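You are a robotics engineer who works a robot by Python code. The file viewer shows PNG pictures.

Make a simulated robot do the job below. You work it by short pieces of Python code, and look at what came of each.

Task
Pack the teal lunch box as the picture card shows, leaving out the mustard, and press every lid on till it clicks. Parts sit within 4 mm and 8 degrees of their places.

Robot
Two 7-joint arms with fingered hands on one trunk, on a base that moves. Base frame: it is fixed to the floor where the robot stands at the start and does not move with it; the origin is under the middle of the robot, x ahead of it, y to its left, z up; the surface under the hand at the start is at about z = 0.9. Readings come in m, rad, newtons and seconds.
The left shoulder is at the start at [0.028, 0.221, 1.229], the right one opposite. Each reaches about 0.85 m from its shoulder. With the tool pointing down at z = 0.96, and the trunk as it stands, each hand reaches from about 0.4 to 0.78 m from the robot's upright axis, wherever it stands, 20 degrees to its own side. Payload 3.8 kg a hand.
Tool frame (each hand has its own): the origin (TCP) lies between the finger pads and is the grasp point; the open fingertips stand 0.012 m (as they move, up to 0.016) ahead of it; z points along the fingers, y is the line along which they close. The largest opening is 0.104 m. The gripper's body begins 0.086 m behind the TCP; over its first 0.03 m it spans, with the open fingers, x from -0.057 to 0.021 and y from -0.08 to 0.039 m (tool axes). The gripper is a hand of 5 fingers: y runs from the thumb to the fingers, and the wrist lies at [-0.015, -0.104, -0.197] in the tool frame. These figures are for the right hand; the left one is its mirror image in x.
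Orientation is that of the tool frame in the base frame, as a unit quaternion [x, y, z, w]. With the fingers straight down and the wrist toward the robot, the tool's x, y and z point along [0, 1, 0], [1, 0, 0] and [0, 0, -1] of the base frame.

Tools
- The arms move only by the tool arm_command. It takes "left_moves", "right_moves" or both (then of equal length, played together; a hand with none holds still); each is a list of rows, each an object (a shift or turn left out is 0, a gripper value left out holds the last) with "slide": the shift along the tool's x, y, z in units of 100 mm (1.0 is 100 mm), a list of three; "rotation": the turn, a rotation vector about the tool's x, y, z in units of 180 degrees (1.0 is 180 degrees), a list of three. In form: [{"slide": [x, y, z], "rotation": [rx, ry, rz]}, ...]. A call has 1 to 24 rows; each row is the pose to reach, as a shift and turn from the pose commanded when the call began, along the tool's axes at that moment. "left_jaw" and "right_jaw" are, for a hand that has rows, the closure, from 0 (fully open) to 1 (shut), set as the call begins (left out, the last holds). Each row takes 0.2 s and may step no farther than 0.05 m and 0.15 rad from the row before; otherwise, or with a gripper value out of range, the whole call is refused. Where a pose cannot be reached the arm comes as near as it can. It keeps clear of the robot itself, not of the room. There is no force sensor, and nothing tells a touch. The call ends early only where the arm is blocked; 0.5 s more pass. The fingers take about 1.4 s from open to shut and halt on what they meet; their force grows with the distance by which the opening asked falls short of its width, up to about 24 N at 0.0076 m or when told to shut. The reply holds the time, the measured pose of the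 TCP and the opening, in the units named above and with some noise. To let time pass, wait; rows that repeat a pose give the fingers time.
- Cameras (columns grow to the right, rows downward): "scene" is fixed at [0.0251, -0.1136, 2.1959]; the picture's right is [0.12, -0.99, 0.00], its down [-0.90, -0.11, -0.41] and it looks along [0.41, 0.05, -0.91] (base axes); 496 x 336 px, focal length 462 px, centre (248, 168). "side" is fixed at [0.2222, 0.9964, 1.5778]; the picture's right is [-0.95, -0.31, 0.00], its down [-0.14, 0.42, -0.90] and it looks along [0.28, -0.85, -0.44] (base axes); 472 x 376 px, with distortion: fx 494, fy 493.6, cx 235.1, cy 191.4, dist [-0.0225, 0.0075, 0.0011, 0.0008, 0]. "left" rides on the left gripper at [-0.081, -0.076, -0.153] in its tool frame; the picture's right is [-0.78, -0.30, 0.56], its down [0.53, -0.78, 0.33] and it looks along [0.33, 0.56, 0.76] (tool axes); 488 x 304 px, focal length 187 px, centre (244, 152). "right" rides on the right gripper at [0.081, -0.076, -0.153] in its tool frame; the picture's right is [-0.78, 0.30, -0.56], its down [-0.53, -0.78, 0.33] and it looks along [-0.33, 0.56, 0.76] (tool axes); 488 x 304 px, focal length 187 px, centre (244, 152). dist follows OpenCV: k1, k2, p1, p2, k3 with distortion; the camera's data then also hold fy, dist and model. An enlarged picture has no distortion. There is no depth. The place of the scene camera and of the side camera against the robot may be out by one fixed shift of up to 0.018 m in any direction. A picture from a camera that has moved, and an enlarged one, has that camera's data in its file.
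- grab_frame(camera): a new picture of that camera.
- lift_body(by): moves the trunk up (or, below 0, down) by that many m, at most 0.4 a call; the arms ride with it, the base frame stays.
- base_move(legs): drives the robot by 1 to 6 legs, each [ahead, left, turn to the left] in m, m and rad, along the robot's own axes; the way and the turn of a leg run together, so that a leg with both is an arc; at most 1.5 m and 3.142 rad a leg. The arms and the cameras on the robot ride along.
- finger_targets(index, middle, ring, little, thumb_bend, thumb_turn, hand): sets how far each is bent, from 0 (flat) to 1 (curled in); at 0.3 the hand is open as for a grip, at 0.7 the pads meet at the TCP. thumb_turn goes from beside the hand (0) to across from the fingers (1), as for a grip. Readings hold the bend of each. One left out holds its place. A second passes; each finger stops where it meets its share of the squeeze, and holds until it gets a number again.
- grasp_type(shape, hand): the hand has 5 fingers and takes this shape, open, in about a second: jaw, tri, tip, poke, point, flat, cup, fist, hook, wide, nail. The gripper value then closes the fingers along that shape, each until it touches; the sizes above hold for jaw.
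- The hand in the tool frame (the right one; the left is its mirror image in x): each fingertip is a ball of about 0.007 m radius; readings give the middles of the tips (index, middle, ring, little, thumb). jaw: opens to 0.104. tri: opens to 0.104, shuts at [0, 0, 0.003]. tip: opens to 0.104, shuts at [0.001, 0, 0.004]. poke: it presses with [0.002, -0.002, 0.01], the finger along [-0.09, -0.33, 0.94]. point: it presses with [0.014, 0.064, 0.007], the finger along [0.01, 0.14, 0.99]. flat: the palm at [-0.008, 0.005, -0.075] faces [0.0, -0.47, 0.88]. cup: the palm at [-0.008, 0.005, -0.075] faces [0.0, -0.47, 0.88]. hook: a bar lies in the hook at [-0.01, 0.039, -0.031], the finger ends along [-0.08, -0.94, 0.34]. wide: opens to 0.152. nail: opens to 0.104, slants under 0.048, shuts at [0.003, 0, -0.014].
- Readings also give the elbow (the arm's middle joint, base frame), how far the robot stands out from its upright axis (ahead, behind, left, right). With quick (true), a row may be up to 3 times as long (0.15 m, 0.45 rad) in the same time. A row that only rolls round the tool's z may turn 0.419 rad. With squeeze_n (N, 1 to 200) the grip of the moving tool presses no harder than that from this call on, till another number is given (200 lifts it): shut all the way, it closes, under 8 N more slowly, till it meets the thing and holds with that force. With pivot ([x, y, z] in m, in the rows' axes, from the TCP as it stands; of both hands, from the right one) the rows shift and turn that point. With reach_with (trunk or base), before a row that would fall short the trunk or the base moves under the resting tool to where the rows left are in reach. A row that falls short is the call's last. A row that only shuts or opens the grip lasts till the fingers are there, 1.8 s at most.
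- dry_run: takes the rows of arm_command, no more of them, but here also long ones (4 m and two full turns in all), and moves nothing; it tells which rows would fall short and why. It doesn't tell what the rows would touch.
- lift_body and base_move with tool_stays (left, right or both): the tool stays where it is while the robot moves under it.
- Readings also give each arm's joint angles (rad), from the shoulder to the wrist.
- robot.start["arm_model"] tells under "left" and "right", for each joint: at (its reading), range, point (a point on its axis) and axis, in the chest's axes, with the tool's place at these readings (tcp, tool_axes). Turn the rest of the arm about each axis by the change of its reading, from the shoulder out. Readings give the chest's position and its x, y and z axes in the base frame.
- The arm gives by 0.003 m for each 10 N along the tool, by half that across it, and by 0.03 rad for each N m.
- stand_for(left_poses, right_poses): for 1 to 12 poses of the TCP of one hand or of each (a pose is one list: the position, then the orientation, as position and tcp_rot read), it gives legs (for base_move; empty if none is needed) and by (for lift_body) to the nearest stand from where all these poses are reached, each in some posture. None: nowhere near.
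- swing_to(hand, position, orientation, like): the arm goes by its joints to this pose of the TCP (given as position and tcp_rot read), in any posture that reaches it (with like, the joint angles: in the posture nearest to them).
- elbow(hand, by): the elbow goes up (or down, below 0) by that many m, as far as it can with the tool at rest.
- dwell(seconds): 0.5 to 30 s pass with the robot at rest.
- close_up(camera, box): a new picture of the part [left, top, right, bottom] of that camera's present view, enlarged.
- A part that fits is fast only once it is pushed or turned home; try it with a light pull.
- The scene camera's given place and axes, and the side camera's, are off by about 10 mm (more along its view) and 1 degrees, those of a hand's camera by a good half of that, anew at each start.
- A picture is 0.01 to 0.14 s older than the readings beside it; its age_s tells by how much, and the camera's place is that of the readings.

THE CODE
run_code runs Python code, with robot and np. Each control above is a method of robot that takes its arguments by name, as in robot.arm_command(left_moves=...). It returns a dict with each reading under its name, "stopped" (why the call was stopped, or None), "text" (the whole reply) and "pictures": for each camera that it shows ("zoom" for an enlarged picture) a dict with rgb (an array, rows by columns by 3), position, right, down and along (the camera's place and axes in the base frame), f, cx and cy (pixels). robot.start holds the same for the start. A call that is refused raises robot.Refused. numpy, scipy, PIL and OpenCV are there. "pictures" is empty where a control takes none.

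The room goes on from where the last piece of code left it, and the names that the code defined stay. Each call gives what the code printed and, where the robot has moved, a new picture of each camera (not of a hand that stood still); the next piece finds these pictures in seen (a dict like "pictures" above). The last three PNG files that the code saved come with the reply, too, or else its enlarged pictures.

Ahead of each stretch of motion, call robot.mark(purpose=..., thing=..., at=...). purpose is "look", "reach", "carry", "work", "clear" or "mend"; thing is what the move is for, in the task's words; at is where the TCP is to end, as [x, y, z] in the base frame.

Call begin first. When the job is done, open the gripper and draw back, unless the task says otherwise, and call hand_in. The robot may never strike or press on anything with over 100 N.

Request:
begin()

```text
The code runs in /workdir/runs/start0.
time: 0.0
left_position: [0.521, 0.0875, 1.1705]
left_tcp_rot: [0.708, 0.707, 0.0, 0.0]
left_grip_width: 0.1038
left_shape: jaw
left_bend: [0.3, 0.3, 0.3, 0.3, 0.3, 0.97]
left_fingertips: [[-0.0063, 0.0591, 0.0032], [0.0113, 0.0594, 0.0042], [0.028, 0.0606, -0.0006], [0.0427, 0.0575, -0.0189], [-0.0003, -0.0587, 0.002]]
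left_joint angles: [1.272, 0.41, -0.721, 1.817, 0.707, -1.943, 0.824]
left_elbow: [0.2922, 0.3188, 1.1535]
right_position: [0.437, -0.3022, 1.1515]
right_tcp_rot: [0.706, 0.708, -0.001, 0.0]
right_grip_width: 0.1032
right_shape: jaw
right_bend: [0.3, 0.3, 0.3, 0.3, 0.3, 0.97]
right_fingertips: [[0.0066, 0.0583, 0.003], [-0.0109, 0.0586, 0.0035], [-0.0278, 0.0602, -0.0002], [-0.0421, 0.0573, -0.0185], [-0.0001, -0.0598, 0.0025]]
right_joint angles: [0.702, 0.771, 0.033, 2.18, 0.876, -2.007, 0.431]
right_elbow: [0.1745, -0.4245, 1.0819]
trunk travel left (down, up): [-0.303, 0.153]
robot x, y, heading: [0.0011, -0.002, 0.001]
stands out: [0.597, 0.316, 0.394, 0.503]
chest position: [-0.0107, -0.0008, 1.2317]
chest axes: [[0.998, 0.0, -0.0637], [0.0, 1.0, 0.0001], [0.0637, -0.0001, 0.998]]
at 0 s; pictures: scene, right, left, side
```

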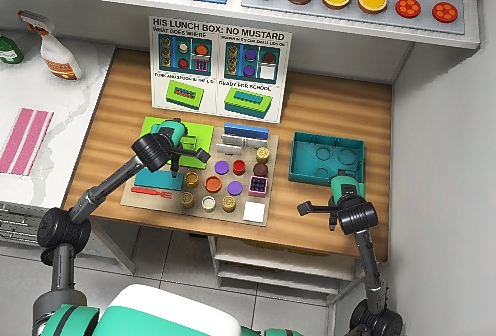

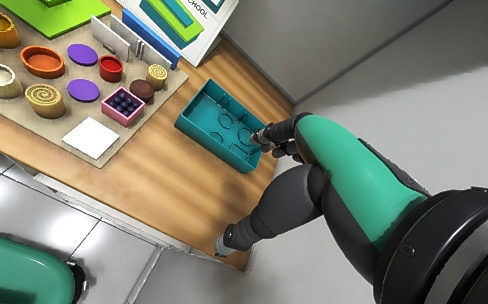

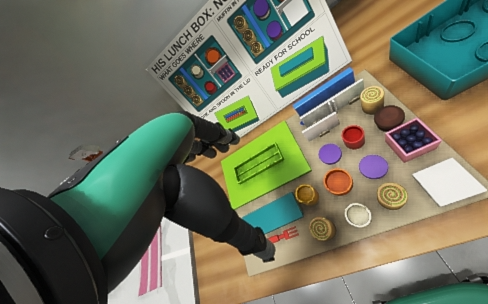

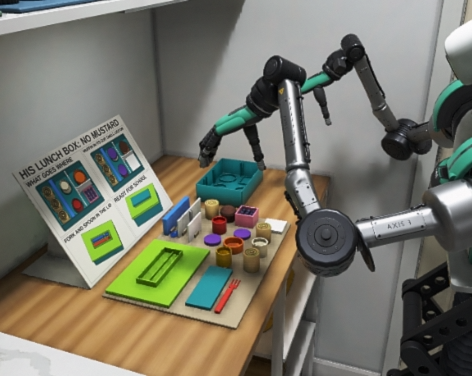

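```python
from PIL import Image
import numpy as np
print(robot.start.keys())
print(robot.start['arm_model'])
def save(p,name,scale=1):
    im=Image.fromarray(np.asarray(p['rgb']).astype('uint8'))
    if scale!=1: im=im.resize((int(im.width*scale),int(im.height*scale)),Image.LANCZOS)
    im.save(name); return im
Z={}
def zoom(cam,box,name=None):
    r=robot.close_up(camera=cam,box=box)
    p=r['pictures']['zoom']
    if name:
        Z[name]=p; save(p,name+'.png')
    return p
p=zoom('scene',[145,10,295,125],'card')
print({k:(v if k!='rgb' else v.shape) for k,v in p.items()})
p=zoom('scene',[115,110,285,230],'tray')
p=zoom('scene',[280,120,380,200],'box')
```

```text
dict_keys(['stopped', 'text', 'time', 'left_position', 'left_tcp_rot', 'left_grip_width', 'left_shape', 'left_bend', 'left_fingertips', 'left_joint angles', 'left_elbow', 'right_position', 'right_tcp_rot', 'right_grip_width', 'right_shape', 'right_bend', 'right_fingertips', 'right_joint angles', 'right_elbow', 'trunk travel left (down, up)', 'robot x, y, heading', 'stands out', 'chest position', 'chest axes', 'pictures', 'arm_model'])
{'left': {'at': [1.27182, 0.4098, -0.7203, 1.81759, 0.70686, -1.94185, 0.82432], 'range': [[-1.15192, 2.96706], [-0.40143, 2.56563], [-2.56563, 2.56563], [0.03491, 2.51327], [-2.86234, 2.86234], [-2.00713, 2.00713], [-3.00197, 3.00197]], 'point': [[0.0397, 0.1521, 0.0002], [0.0397, 0.2212, 0.0002], [0.1165, 0.2561, -0.0234], [0.3097, 0.3196, -0.0596], [0.3638, 0.2549, 0.0094], [0.4182, 0.1023, 0.1627], [0.4541, 0.1023, 0.121]], 'axis': [[0.0, -1.0, 0.0001], [0.2943, 0.0, 0.9557], [-0.8766, -0.3984, 0.2699], [0.0921, -0.6894, -0.7185], [-0.2439, 0.684, -0.6875], [-0.5569, -0.6791, -0.4781], [-0.6514, 0.0001, 0.7587]], 'slides': [False, False, False, False, False, False, False],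 'tcp': [0.535, 0.0873, -0.0275], 'tool_axes': [[0.0, 1.0, -0.0002], [0.998, 0.0, 0.0637], [0.0637, -0.0002, -0.998]]}, 'right': {'at': [0.7011, 0.77091, 0.03246, 2.17922, 0.87616, -2.00626, 0.43145], 'range': [[-1.15192, 2.96706], [-0.40143, 2.56563], [-2.56563, 2.56563], [0.03491, 2.51327], [-2.86234, 2.86234], [-2.00713, 2.00713], [-3.00197, 3.00197]], 'point': [[0.0397, -0.152, 0.0003], [0.0397, -0.221, 0.0003], [0.0803, -0.2821, -0.0478], [0.197, -0.4252, -0.1402], [0.2576, -0.4027, -0.0524], [0.3357, -0.3181, 0.1386], [0.3715, -0.3181, 0.0969]], 'axis': [[0.0, -1.0, 0.0001], [-0.764, 0.0, -0.6452], [0.4628, -0.6968, -0.548], [-0.4741, -0.7169, 0.5111], [0.35, 0.3792, 0.8566], [0.3172, -0.9084, 0.2725], [0.6515, -0.0001, -0.7587]], 'slides': [False, False, False, False, False, False, False], 'tcp': [0.4525, -0.3032, -0.0515], 'tool_axes': [[0.0, 1.0, -0.0001], [0.998, 0.0, 0.0637], [0.0637, -0.0001, -0.998]]}}
{'position': array([ 0.0251, -0.1136,  2.1959]), 'right': array([ 0.1167, -0.9932,  0.    ]), 'down': array([-0.9041, -0.1062, -0.4138]), 'along': array([ 0.411 ,  0.0483, -0.9104]), 'f': 1348.6, 'cx': 329.8, 'cy': 461.6, 'age_s': 0.03, 'rgb': (336, 496, 3)}
at 0 s; pictures: card.png, tray.png, box.png
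```

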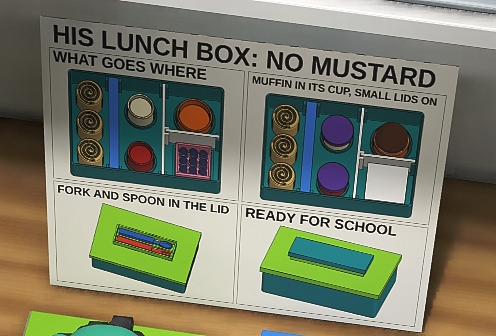

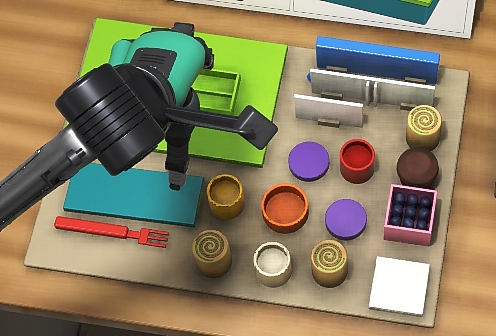

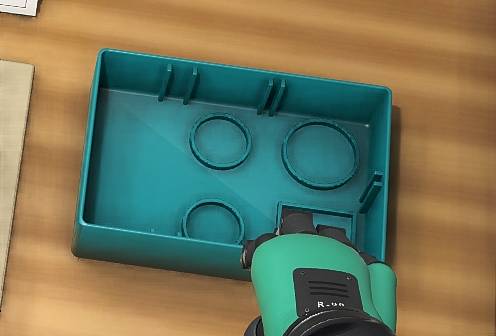

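```python
def zoom(cam,box,name=None,scale=2):
    r=robot.close_up(camera=cam,box=box)
    p=r['pictures']['zoom']
    if name:
        Z[name]=p; save(p,name+'.png',scale)
    return p
zoom('scene',[152,30,225,80],'c1')
zoom('scene',[218,35,290,85],'c2')
zoom('scene',[150,70,290,122],'c3');
```

```text
at 0 s; pictures: c1.png, c2.png, c3.png
```

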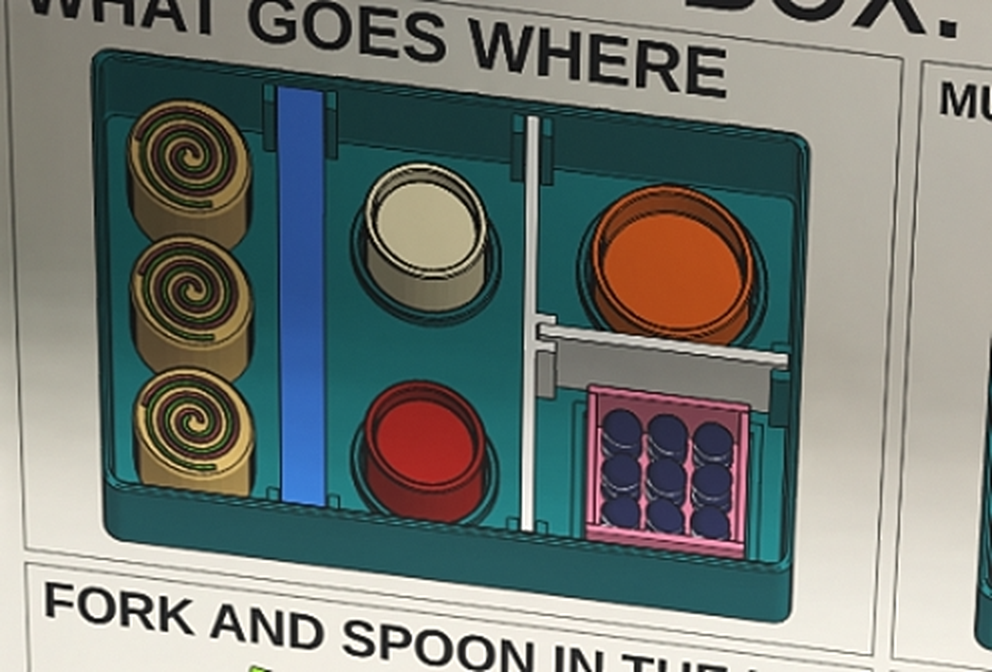

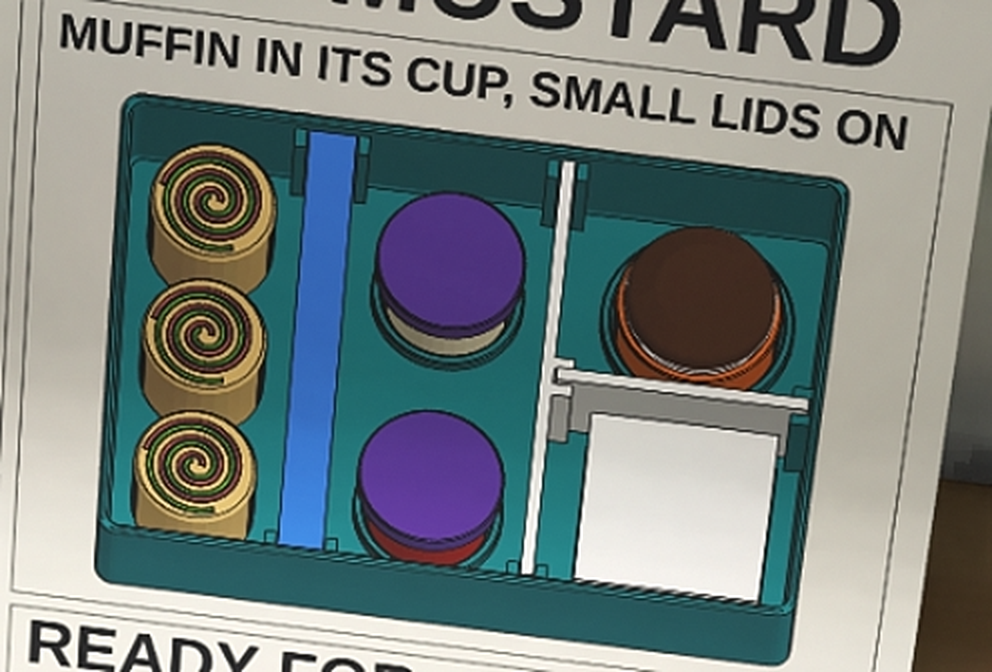

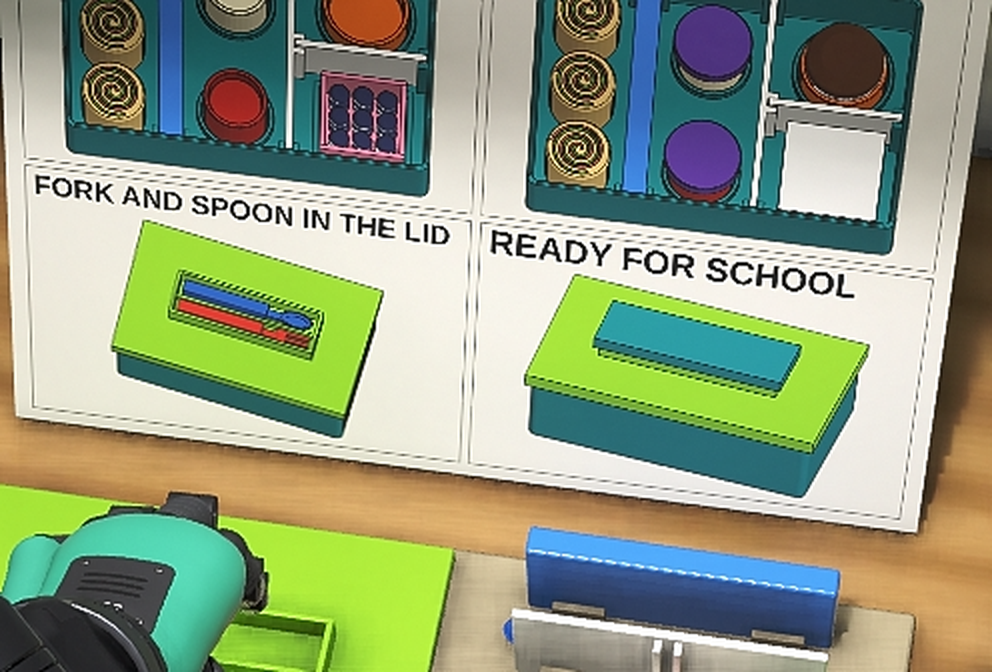

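```python
zoom('side',[155,190,235,255],'s1')
zoom('side',[200,190,295,280],'s2')
zoom('side',[100,230,250,330],'s3');
```

```text
at 0 s; pictures: s1.png, s2.png, s3.png
```

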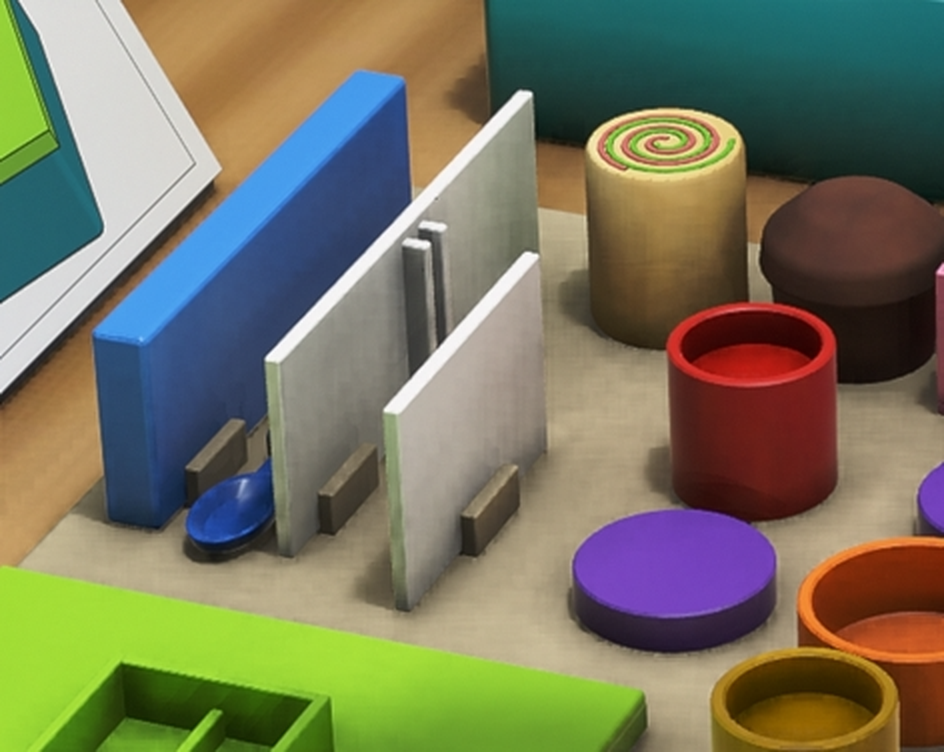

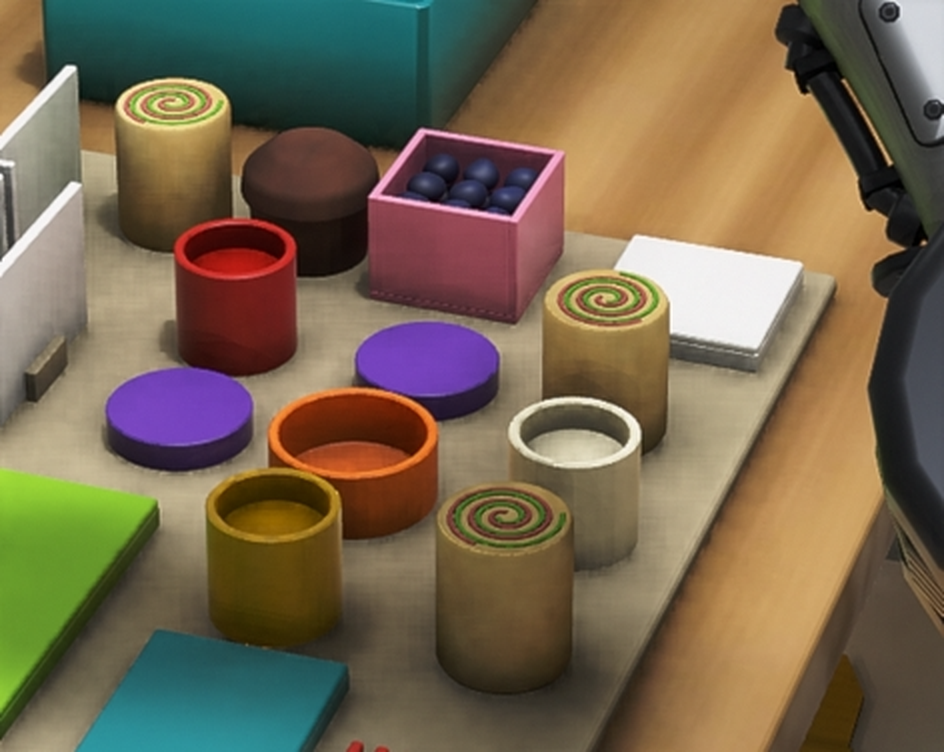

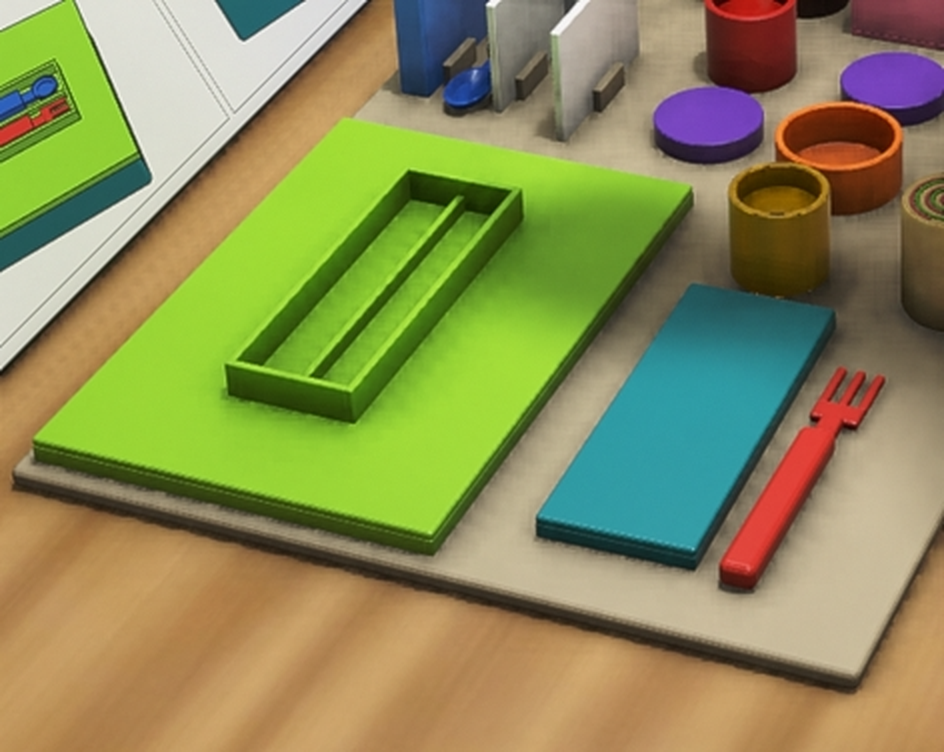

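```python
zoom('scene',[160,75,210,112],'c4')
zoom('left',[290,60,460,170],'l1')
zoom('left',[280,130,488,260],'l2');
```

```text
at 0 s; pictures: c4.png, l1.png, l2.png
```

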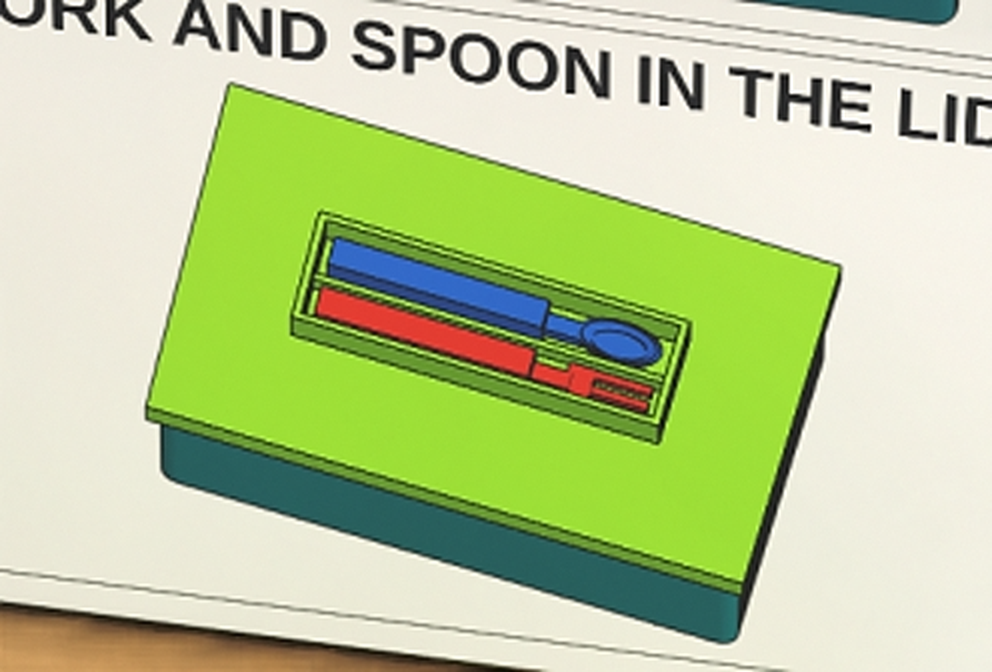

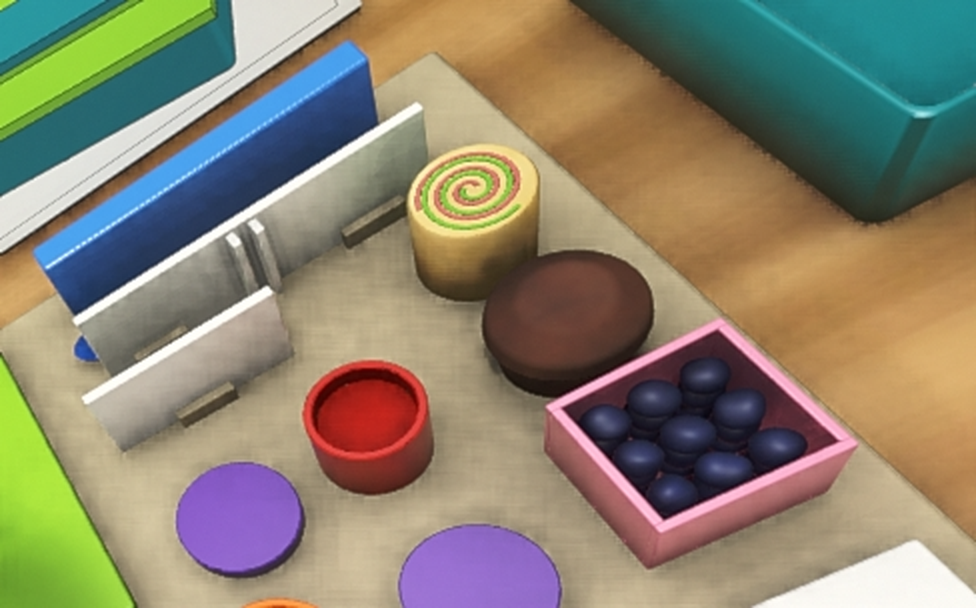

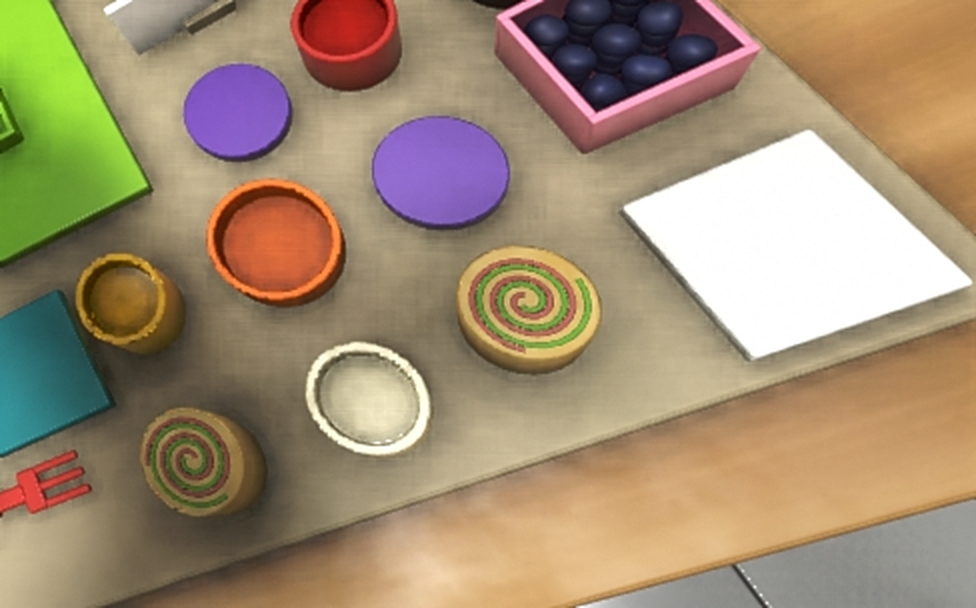

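```python
zoom('right',[160,70,300,180],'r1')
zoom('right',[0,20,190,170],'r2')
zoom('side',[185,145,275,215],'s4');
```

```text
at 0 s; pictures: r1.png, r2.png, s4.png
```

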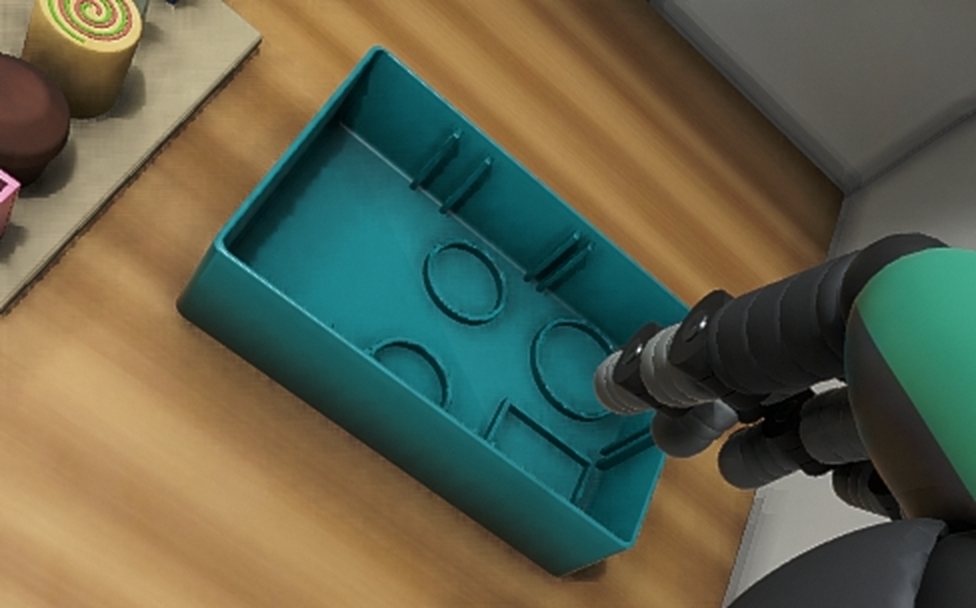

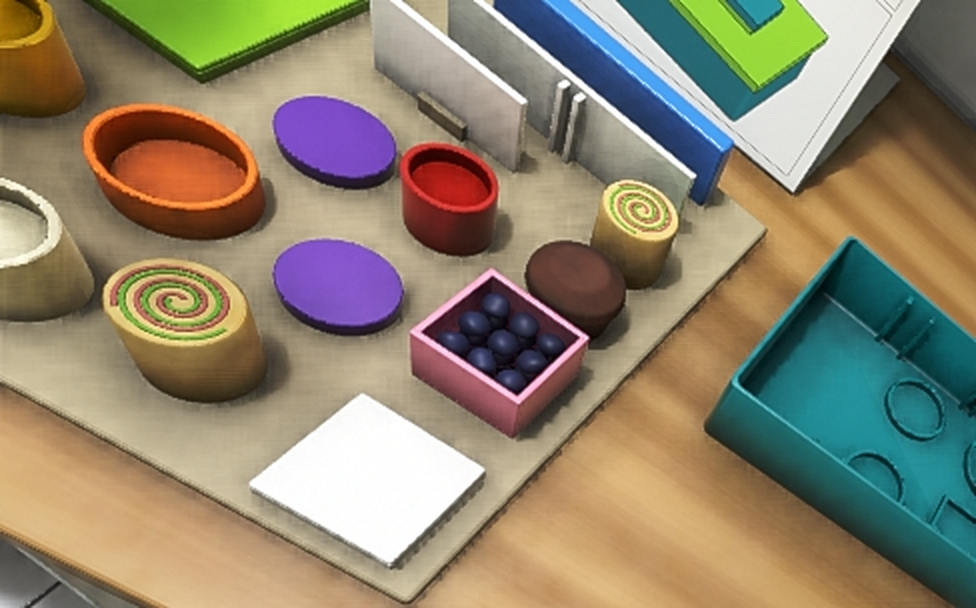

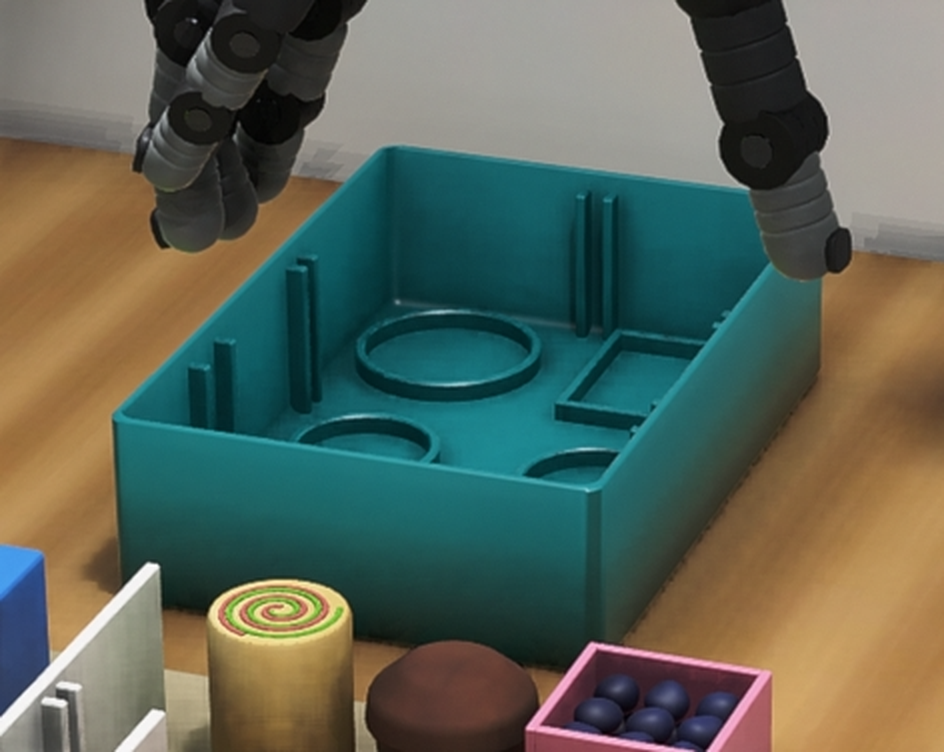

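```python
zoom('scene',[200,115,283,171],'a1')
zoom('scene',[175,160,283,233],'a2')
zoom('scene',[285,125,375,186],'a3');
for k in Z: print(k,{kk:(np.round(v,4) if kk!='rgb' else v.shape) for kk,v in Z[k].items() if kk in('f','cx','cy','rgb','position')})
```

```text
card {'position': array([ 0.0251, -0.1136,  2.1959]), 'f': np.float64(1348.6), 'cx': np.float64(329.8), 'cy': np.float64(461.6), 'rgb': (336, 496, 3)}
tray {'position': array([ 0.0251, -0.1136,  2.1959]), 'f': np.float64(1292.4), 'cx': np.float64(382.4), 'cy': np.float64(162.4), 'rgb': (336, 496, 3)}
box {'position': array([ 0.0251, -0.1136,  2.1959]), 'f': np.float64(1938.6), 'cx': np.float64(-96.4), 'cy': np.float64(201.6), 'rgb': (336, 496, 3)}
c1 {'position': array([ 0.0251, -0.1136,  2.1959]), 'f': np.float64(3101.8), 'cx': np.float64(647.8), 'cy': np.float64(927.4), 'rgb': (336, 496, 3)}
c2 {'position': array([ 0.0251, -0.1136,  2.1959]), 'f': np.float64(3101.8), 'cx': np.float64(207.7), 'cy': np.float64(893.8), 'rgb': (336, 496, 3)}
c3 {'position': array([ 0.0251, -0.1136,  2.1959]), 'f': np.float64(1635.3), 'cx': np.float64(347.2), 'cy': np.float64(423.1), 'rgb': (336, 496, 3)}
s1 {'position': array([0.2222, 0.9964, 1.5778]), 'f': np.float64(2856.3), 'cx': np.float64(468.1), 'cy': np.float64(8.0), 'rgb': (376, 472, 3)}
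s2 {'position': array([0.2222, 0.9964, 1.5778]), 'f': np.float64(2063.3), 'cx': np.float64(184.2), 'cy': np.float64(5.7), 'rgb': (376, 472, 3)}
s3 {'position': array([0.2222, 0.9964, 1.5778]), 'f': np.float64(1549.4), 'cx': np.float64(425.2), 'cy': np.float64(-90.5), 'rgb': (376, 472, 3)}
c4 {'position': array([ 0.0251, -0.1136,  2.1959]), 'f': np.float64(4191.6), 'cx': np.float64(820.1), 'cy': np.float64(844.5), 'rgb': (336, 496, 3)}
l1 {'position': array([0.4453, 0.0057, 1.3211]), 'f': np.float64(517.2), 'cx': np.float64(-118.0), 'cy': np.float64(254.3), 'rgb': (304, 488, 3)}
l2 {'position': array([0.4453, 0.0057, 1.3211]), 'f': np.float64(437.6), 'cx': np.float64(-82.6), 'cy': np.float64(51.4), 'rgb': (304, 488, 3)}
r1 {'position': array([ 0.3593, -0.2197,  1.3035]), 'f': np.float64(517.2), 'cx': np.float64(282.7), 'cy': np.float64(226.6), 'rgb': (304, 488, 3)}
r2 {'position': array([ 0.3593, -0.2197,  1.3035]), 'f': np.float64(379.2), 'cx': np.float64(494.5), 'cy': np.float64(267.5), 'rgb': (304, 488, 3)}
s4 {'position': array([0.2222, 0.9964, 1.5778]), 'f': np.float64(2590.3), 'cx': np.float64(262.7), 'cy': np.float64(248.0), 'rgb': (376, 472, 3)}
a1 {'position': array([ 0.0251, -0.1136,  2.1959]), 'f': np.float64(2758.3), 'cx': np.float64(286.8), 'cy': np.float64(317.4), 'rgb': (336, 496, 3)}
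a2 {'position': array([ 0.0251, -0.1136,  2.1959]), 'f': np.float64(2119.8), 'cx': np.float64(335.3), 'cy': np.float64(37.1), 'rgb': (336, 496, 3)}
a3 {'position': array([ 0.0251, -0.1136,  2.1959]), 'f': np.float64(2542.5), 'cx': np.float64(-203.7), 'cy': np.float64(236.9), 'rgb': (336, 496, 3)}
at 0 s; pictures: a1.png, a2.png, a3.png
```

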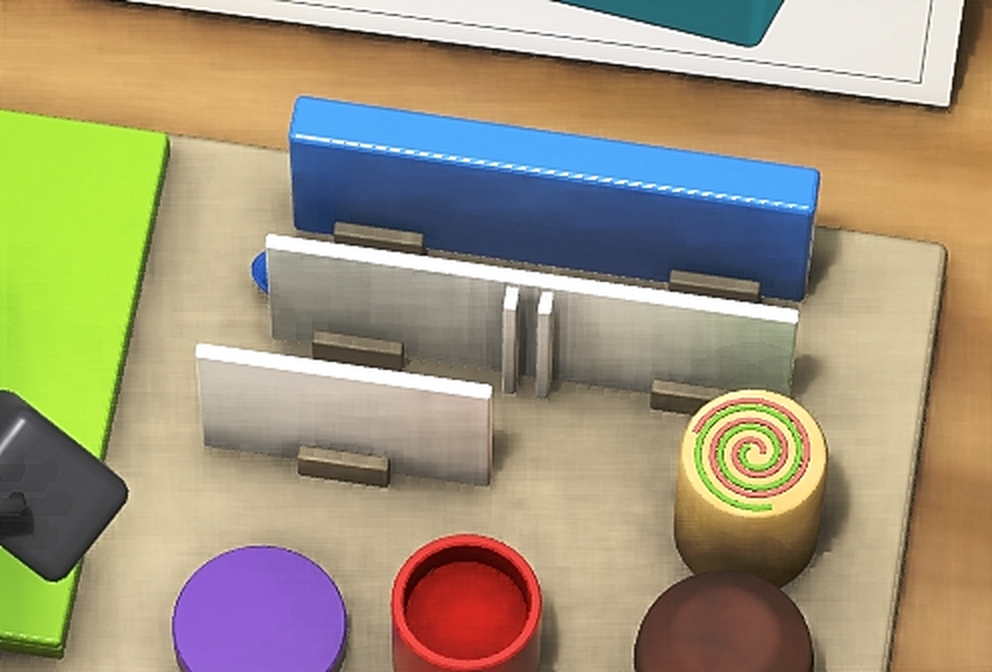

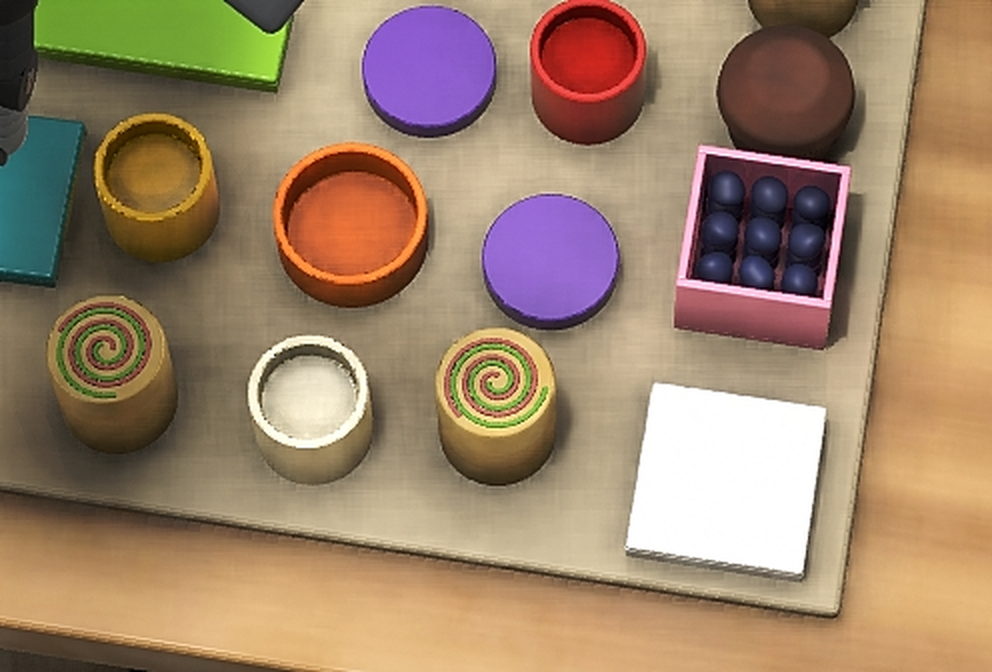

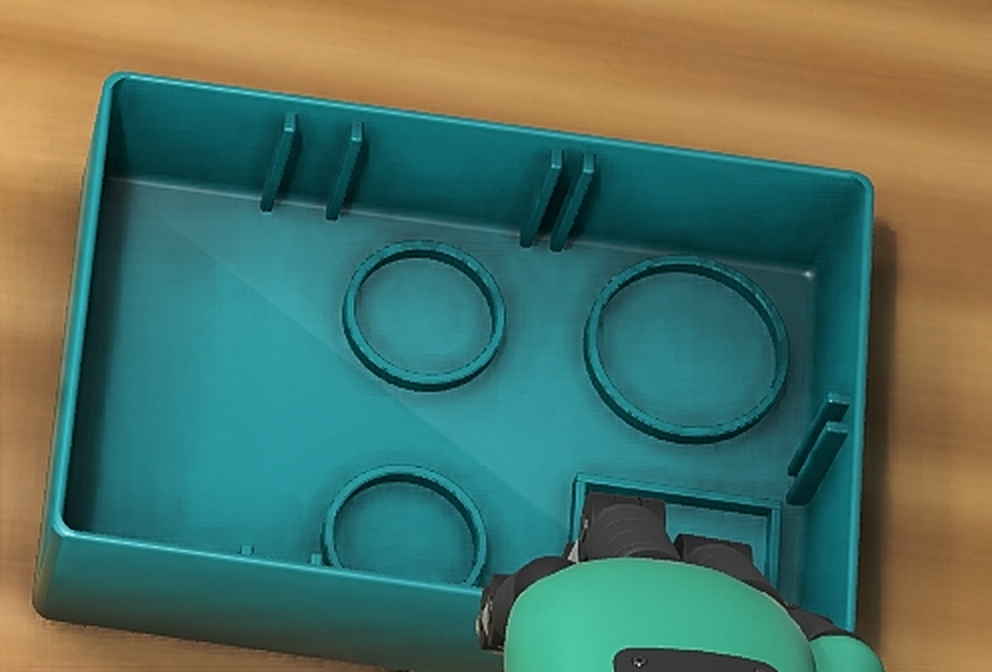

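```python
zoom('scene',[115,110,225,215],'a4')
zoom('left',[210,105,360,280],'l3')
zoom('left',[370,0,488,110],'l4');
```

```text
at 0 s; pictures: a4.png, l3.png, l4.png
```

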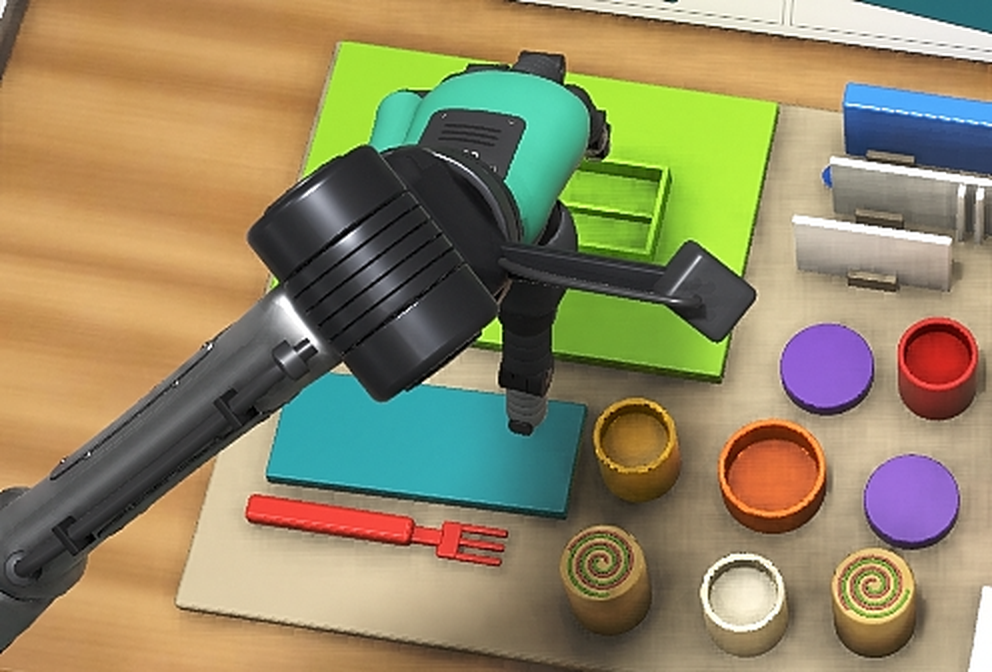

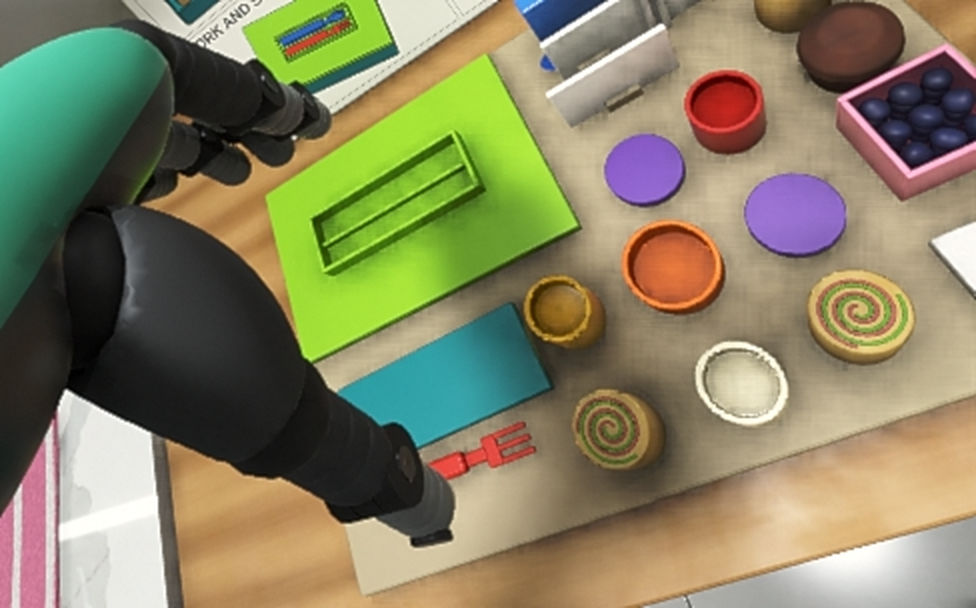

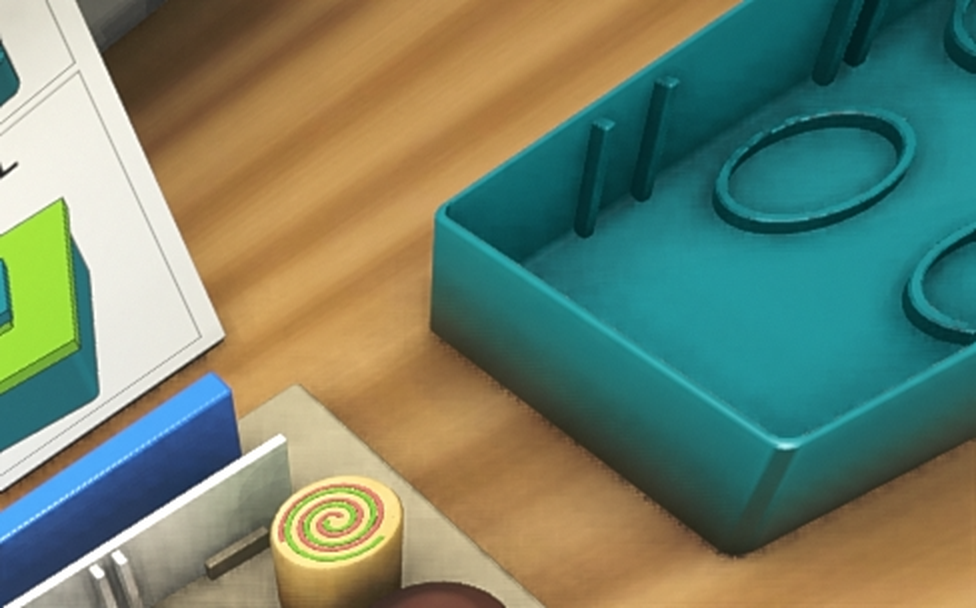

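```python
from scipy.spatial.transform import Rotation as Rot
from scipy.optimize import least_squares
np.set_printoptions(precision=4,suppress=True,linewidth=160)
for i in range(4):
    r=robot.grab_frame(camera='right')
    if i==0: print(r.keys()); print(r['text'])
    p=r['pictures']['right']
    print(p['position'],p['right'],p['along'],r.get('right_position'),r.get('right_tcp_rot'),r.get('time'))
for k in ['l1','l2','l3','l4','r1','r2']: print(k,Z[k]['position'],Z[k]['right'],Z[k]['down'],Z[k]['along'])
print({k:(v['f'],v['cx'],v['cy'],v['position']) for k,v in robot.start['pictures'].items()})
```

```text
dict_keys(['stopped', 'text', 'taken', 'pictures'])
taken
[ 0.3593 -0.2197  1.3035] [ 0.295  -0.7762  0.5571] [ 0.5576 -0.3335 -0.7602] None None None
[ 0.3593 -0.2197  1.3035] [ 0.295  -0.7762  0.5571] [ 0.5576 -0.3335 -0.7602] None None None
[ 0.3593 -0.2197  1.3035] [ 0.295  -0.7762  0.5571] [ 0.5576 -0.3335 -0.7602] None None None
[ 0.3593 -0.2197  1.3035] [ 0.295  -0.7762  0.5571] [ 0.5576 -0.3335 -0.7602] None None None
l1 [0.4453 0.0057 1.3211] [-0.2951 -0.7762 -0.5572] [-0.7772  0.5342 -0.3326] [ 0.5558  0.3349 -0.7609]
l2 [0.4453 0.0057 1.3211] [-0.2951 -0.7762 -0.5572] [-0.7772  0.5342 -0.3326] [ 0.5558  0.3349 -0.7609]
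l3 [0.4453 0.0057 1.3211] [-0.2951 -0.7762 -0.5572] [-0.7772  0.5342 -0.3326] [ 0.5558  0.3349 -0.7609]
l4 [0.4453 0.0057 1.3211] [-0.2951 -0.7762 -0.5572] [-0.7772  0.5342 -0.3326] [ 0.5558  0.3349 -0.7609]
r1 [ 0.3593 -0.2197  1.3035] [ 0.295  -0.7762  0.5571] [-0.7759 -0.5349 -0.3345] [ 0.5576 -0.3335 -0.7602]
r2 [ 0.3593 -0.2197  1.3035] [ 0.295  -0.7762  0.5571] [-0.7759 -0.5349 -0.3345] [ 0.5576 -0.3335 -0.7602]
{'scene': (461.6, 248.0, 168.0, array([ 0.0251, -0.1136,  2.1959])), 'right': (187.1, 244.0, 152.0, array([ 0.3593, -0.2197,  1.3035])), 'left': (187.1, 244.0, 152.0, array([0.4453, 0.0057, 1.3211])), 'side': (494.0, 235.1, 191.4, array([0.2222, 0.9964, 1.5778]))}
at 0 s; pictures: none, as the robot has not moved
```

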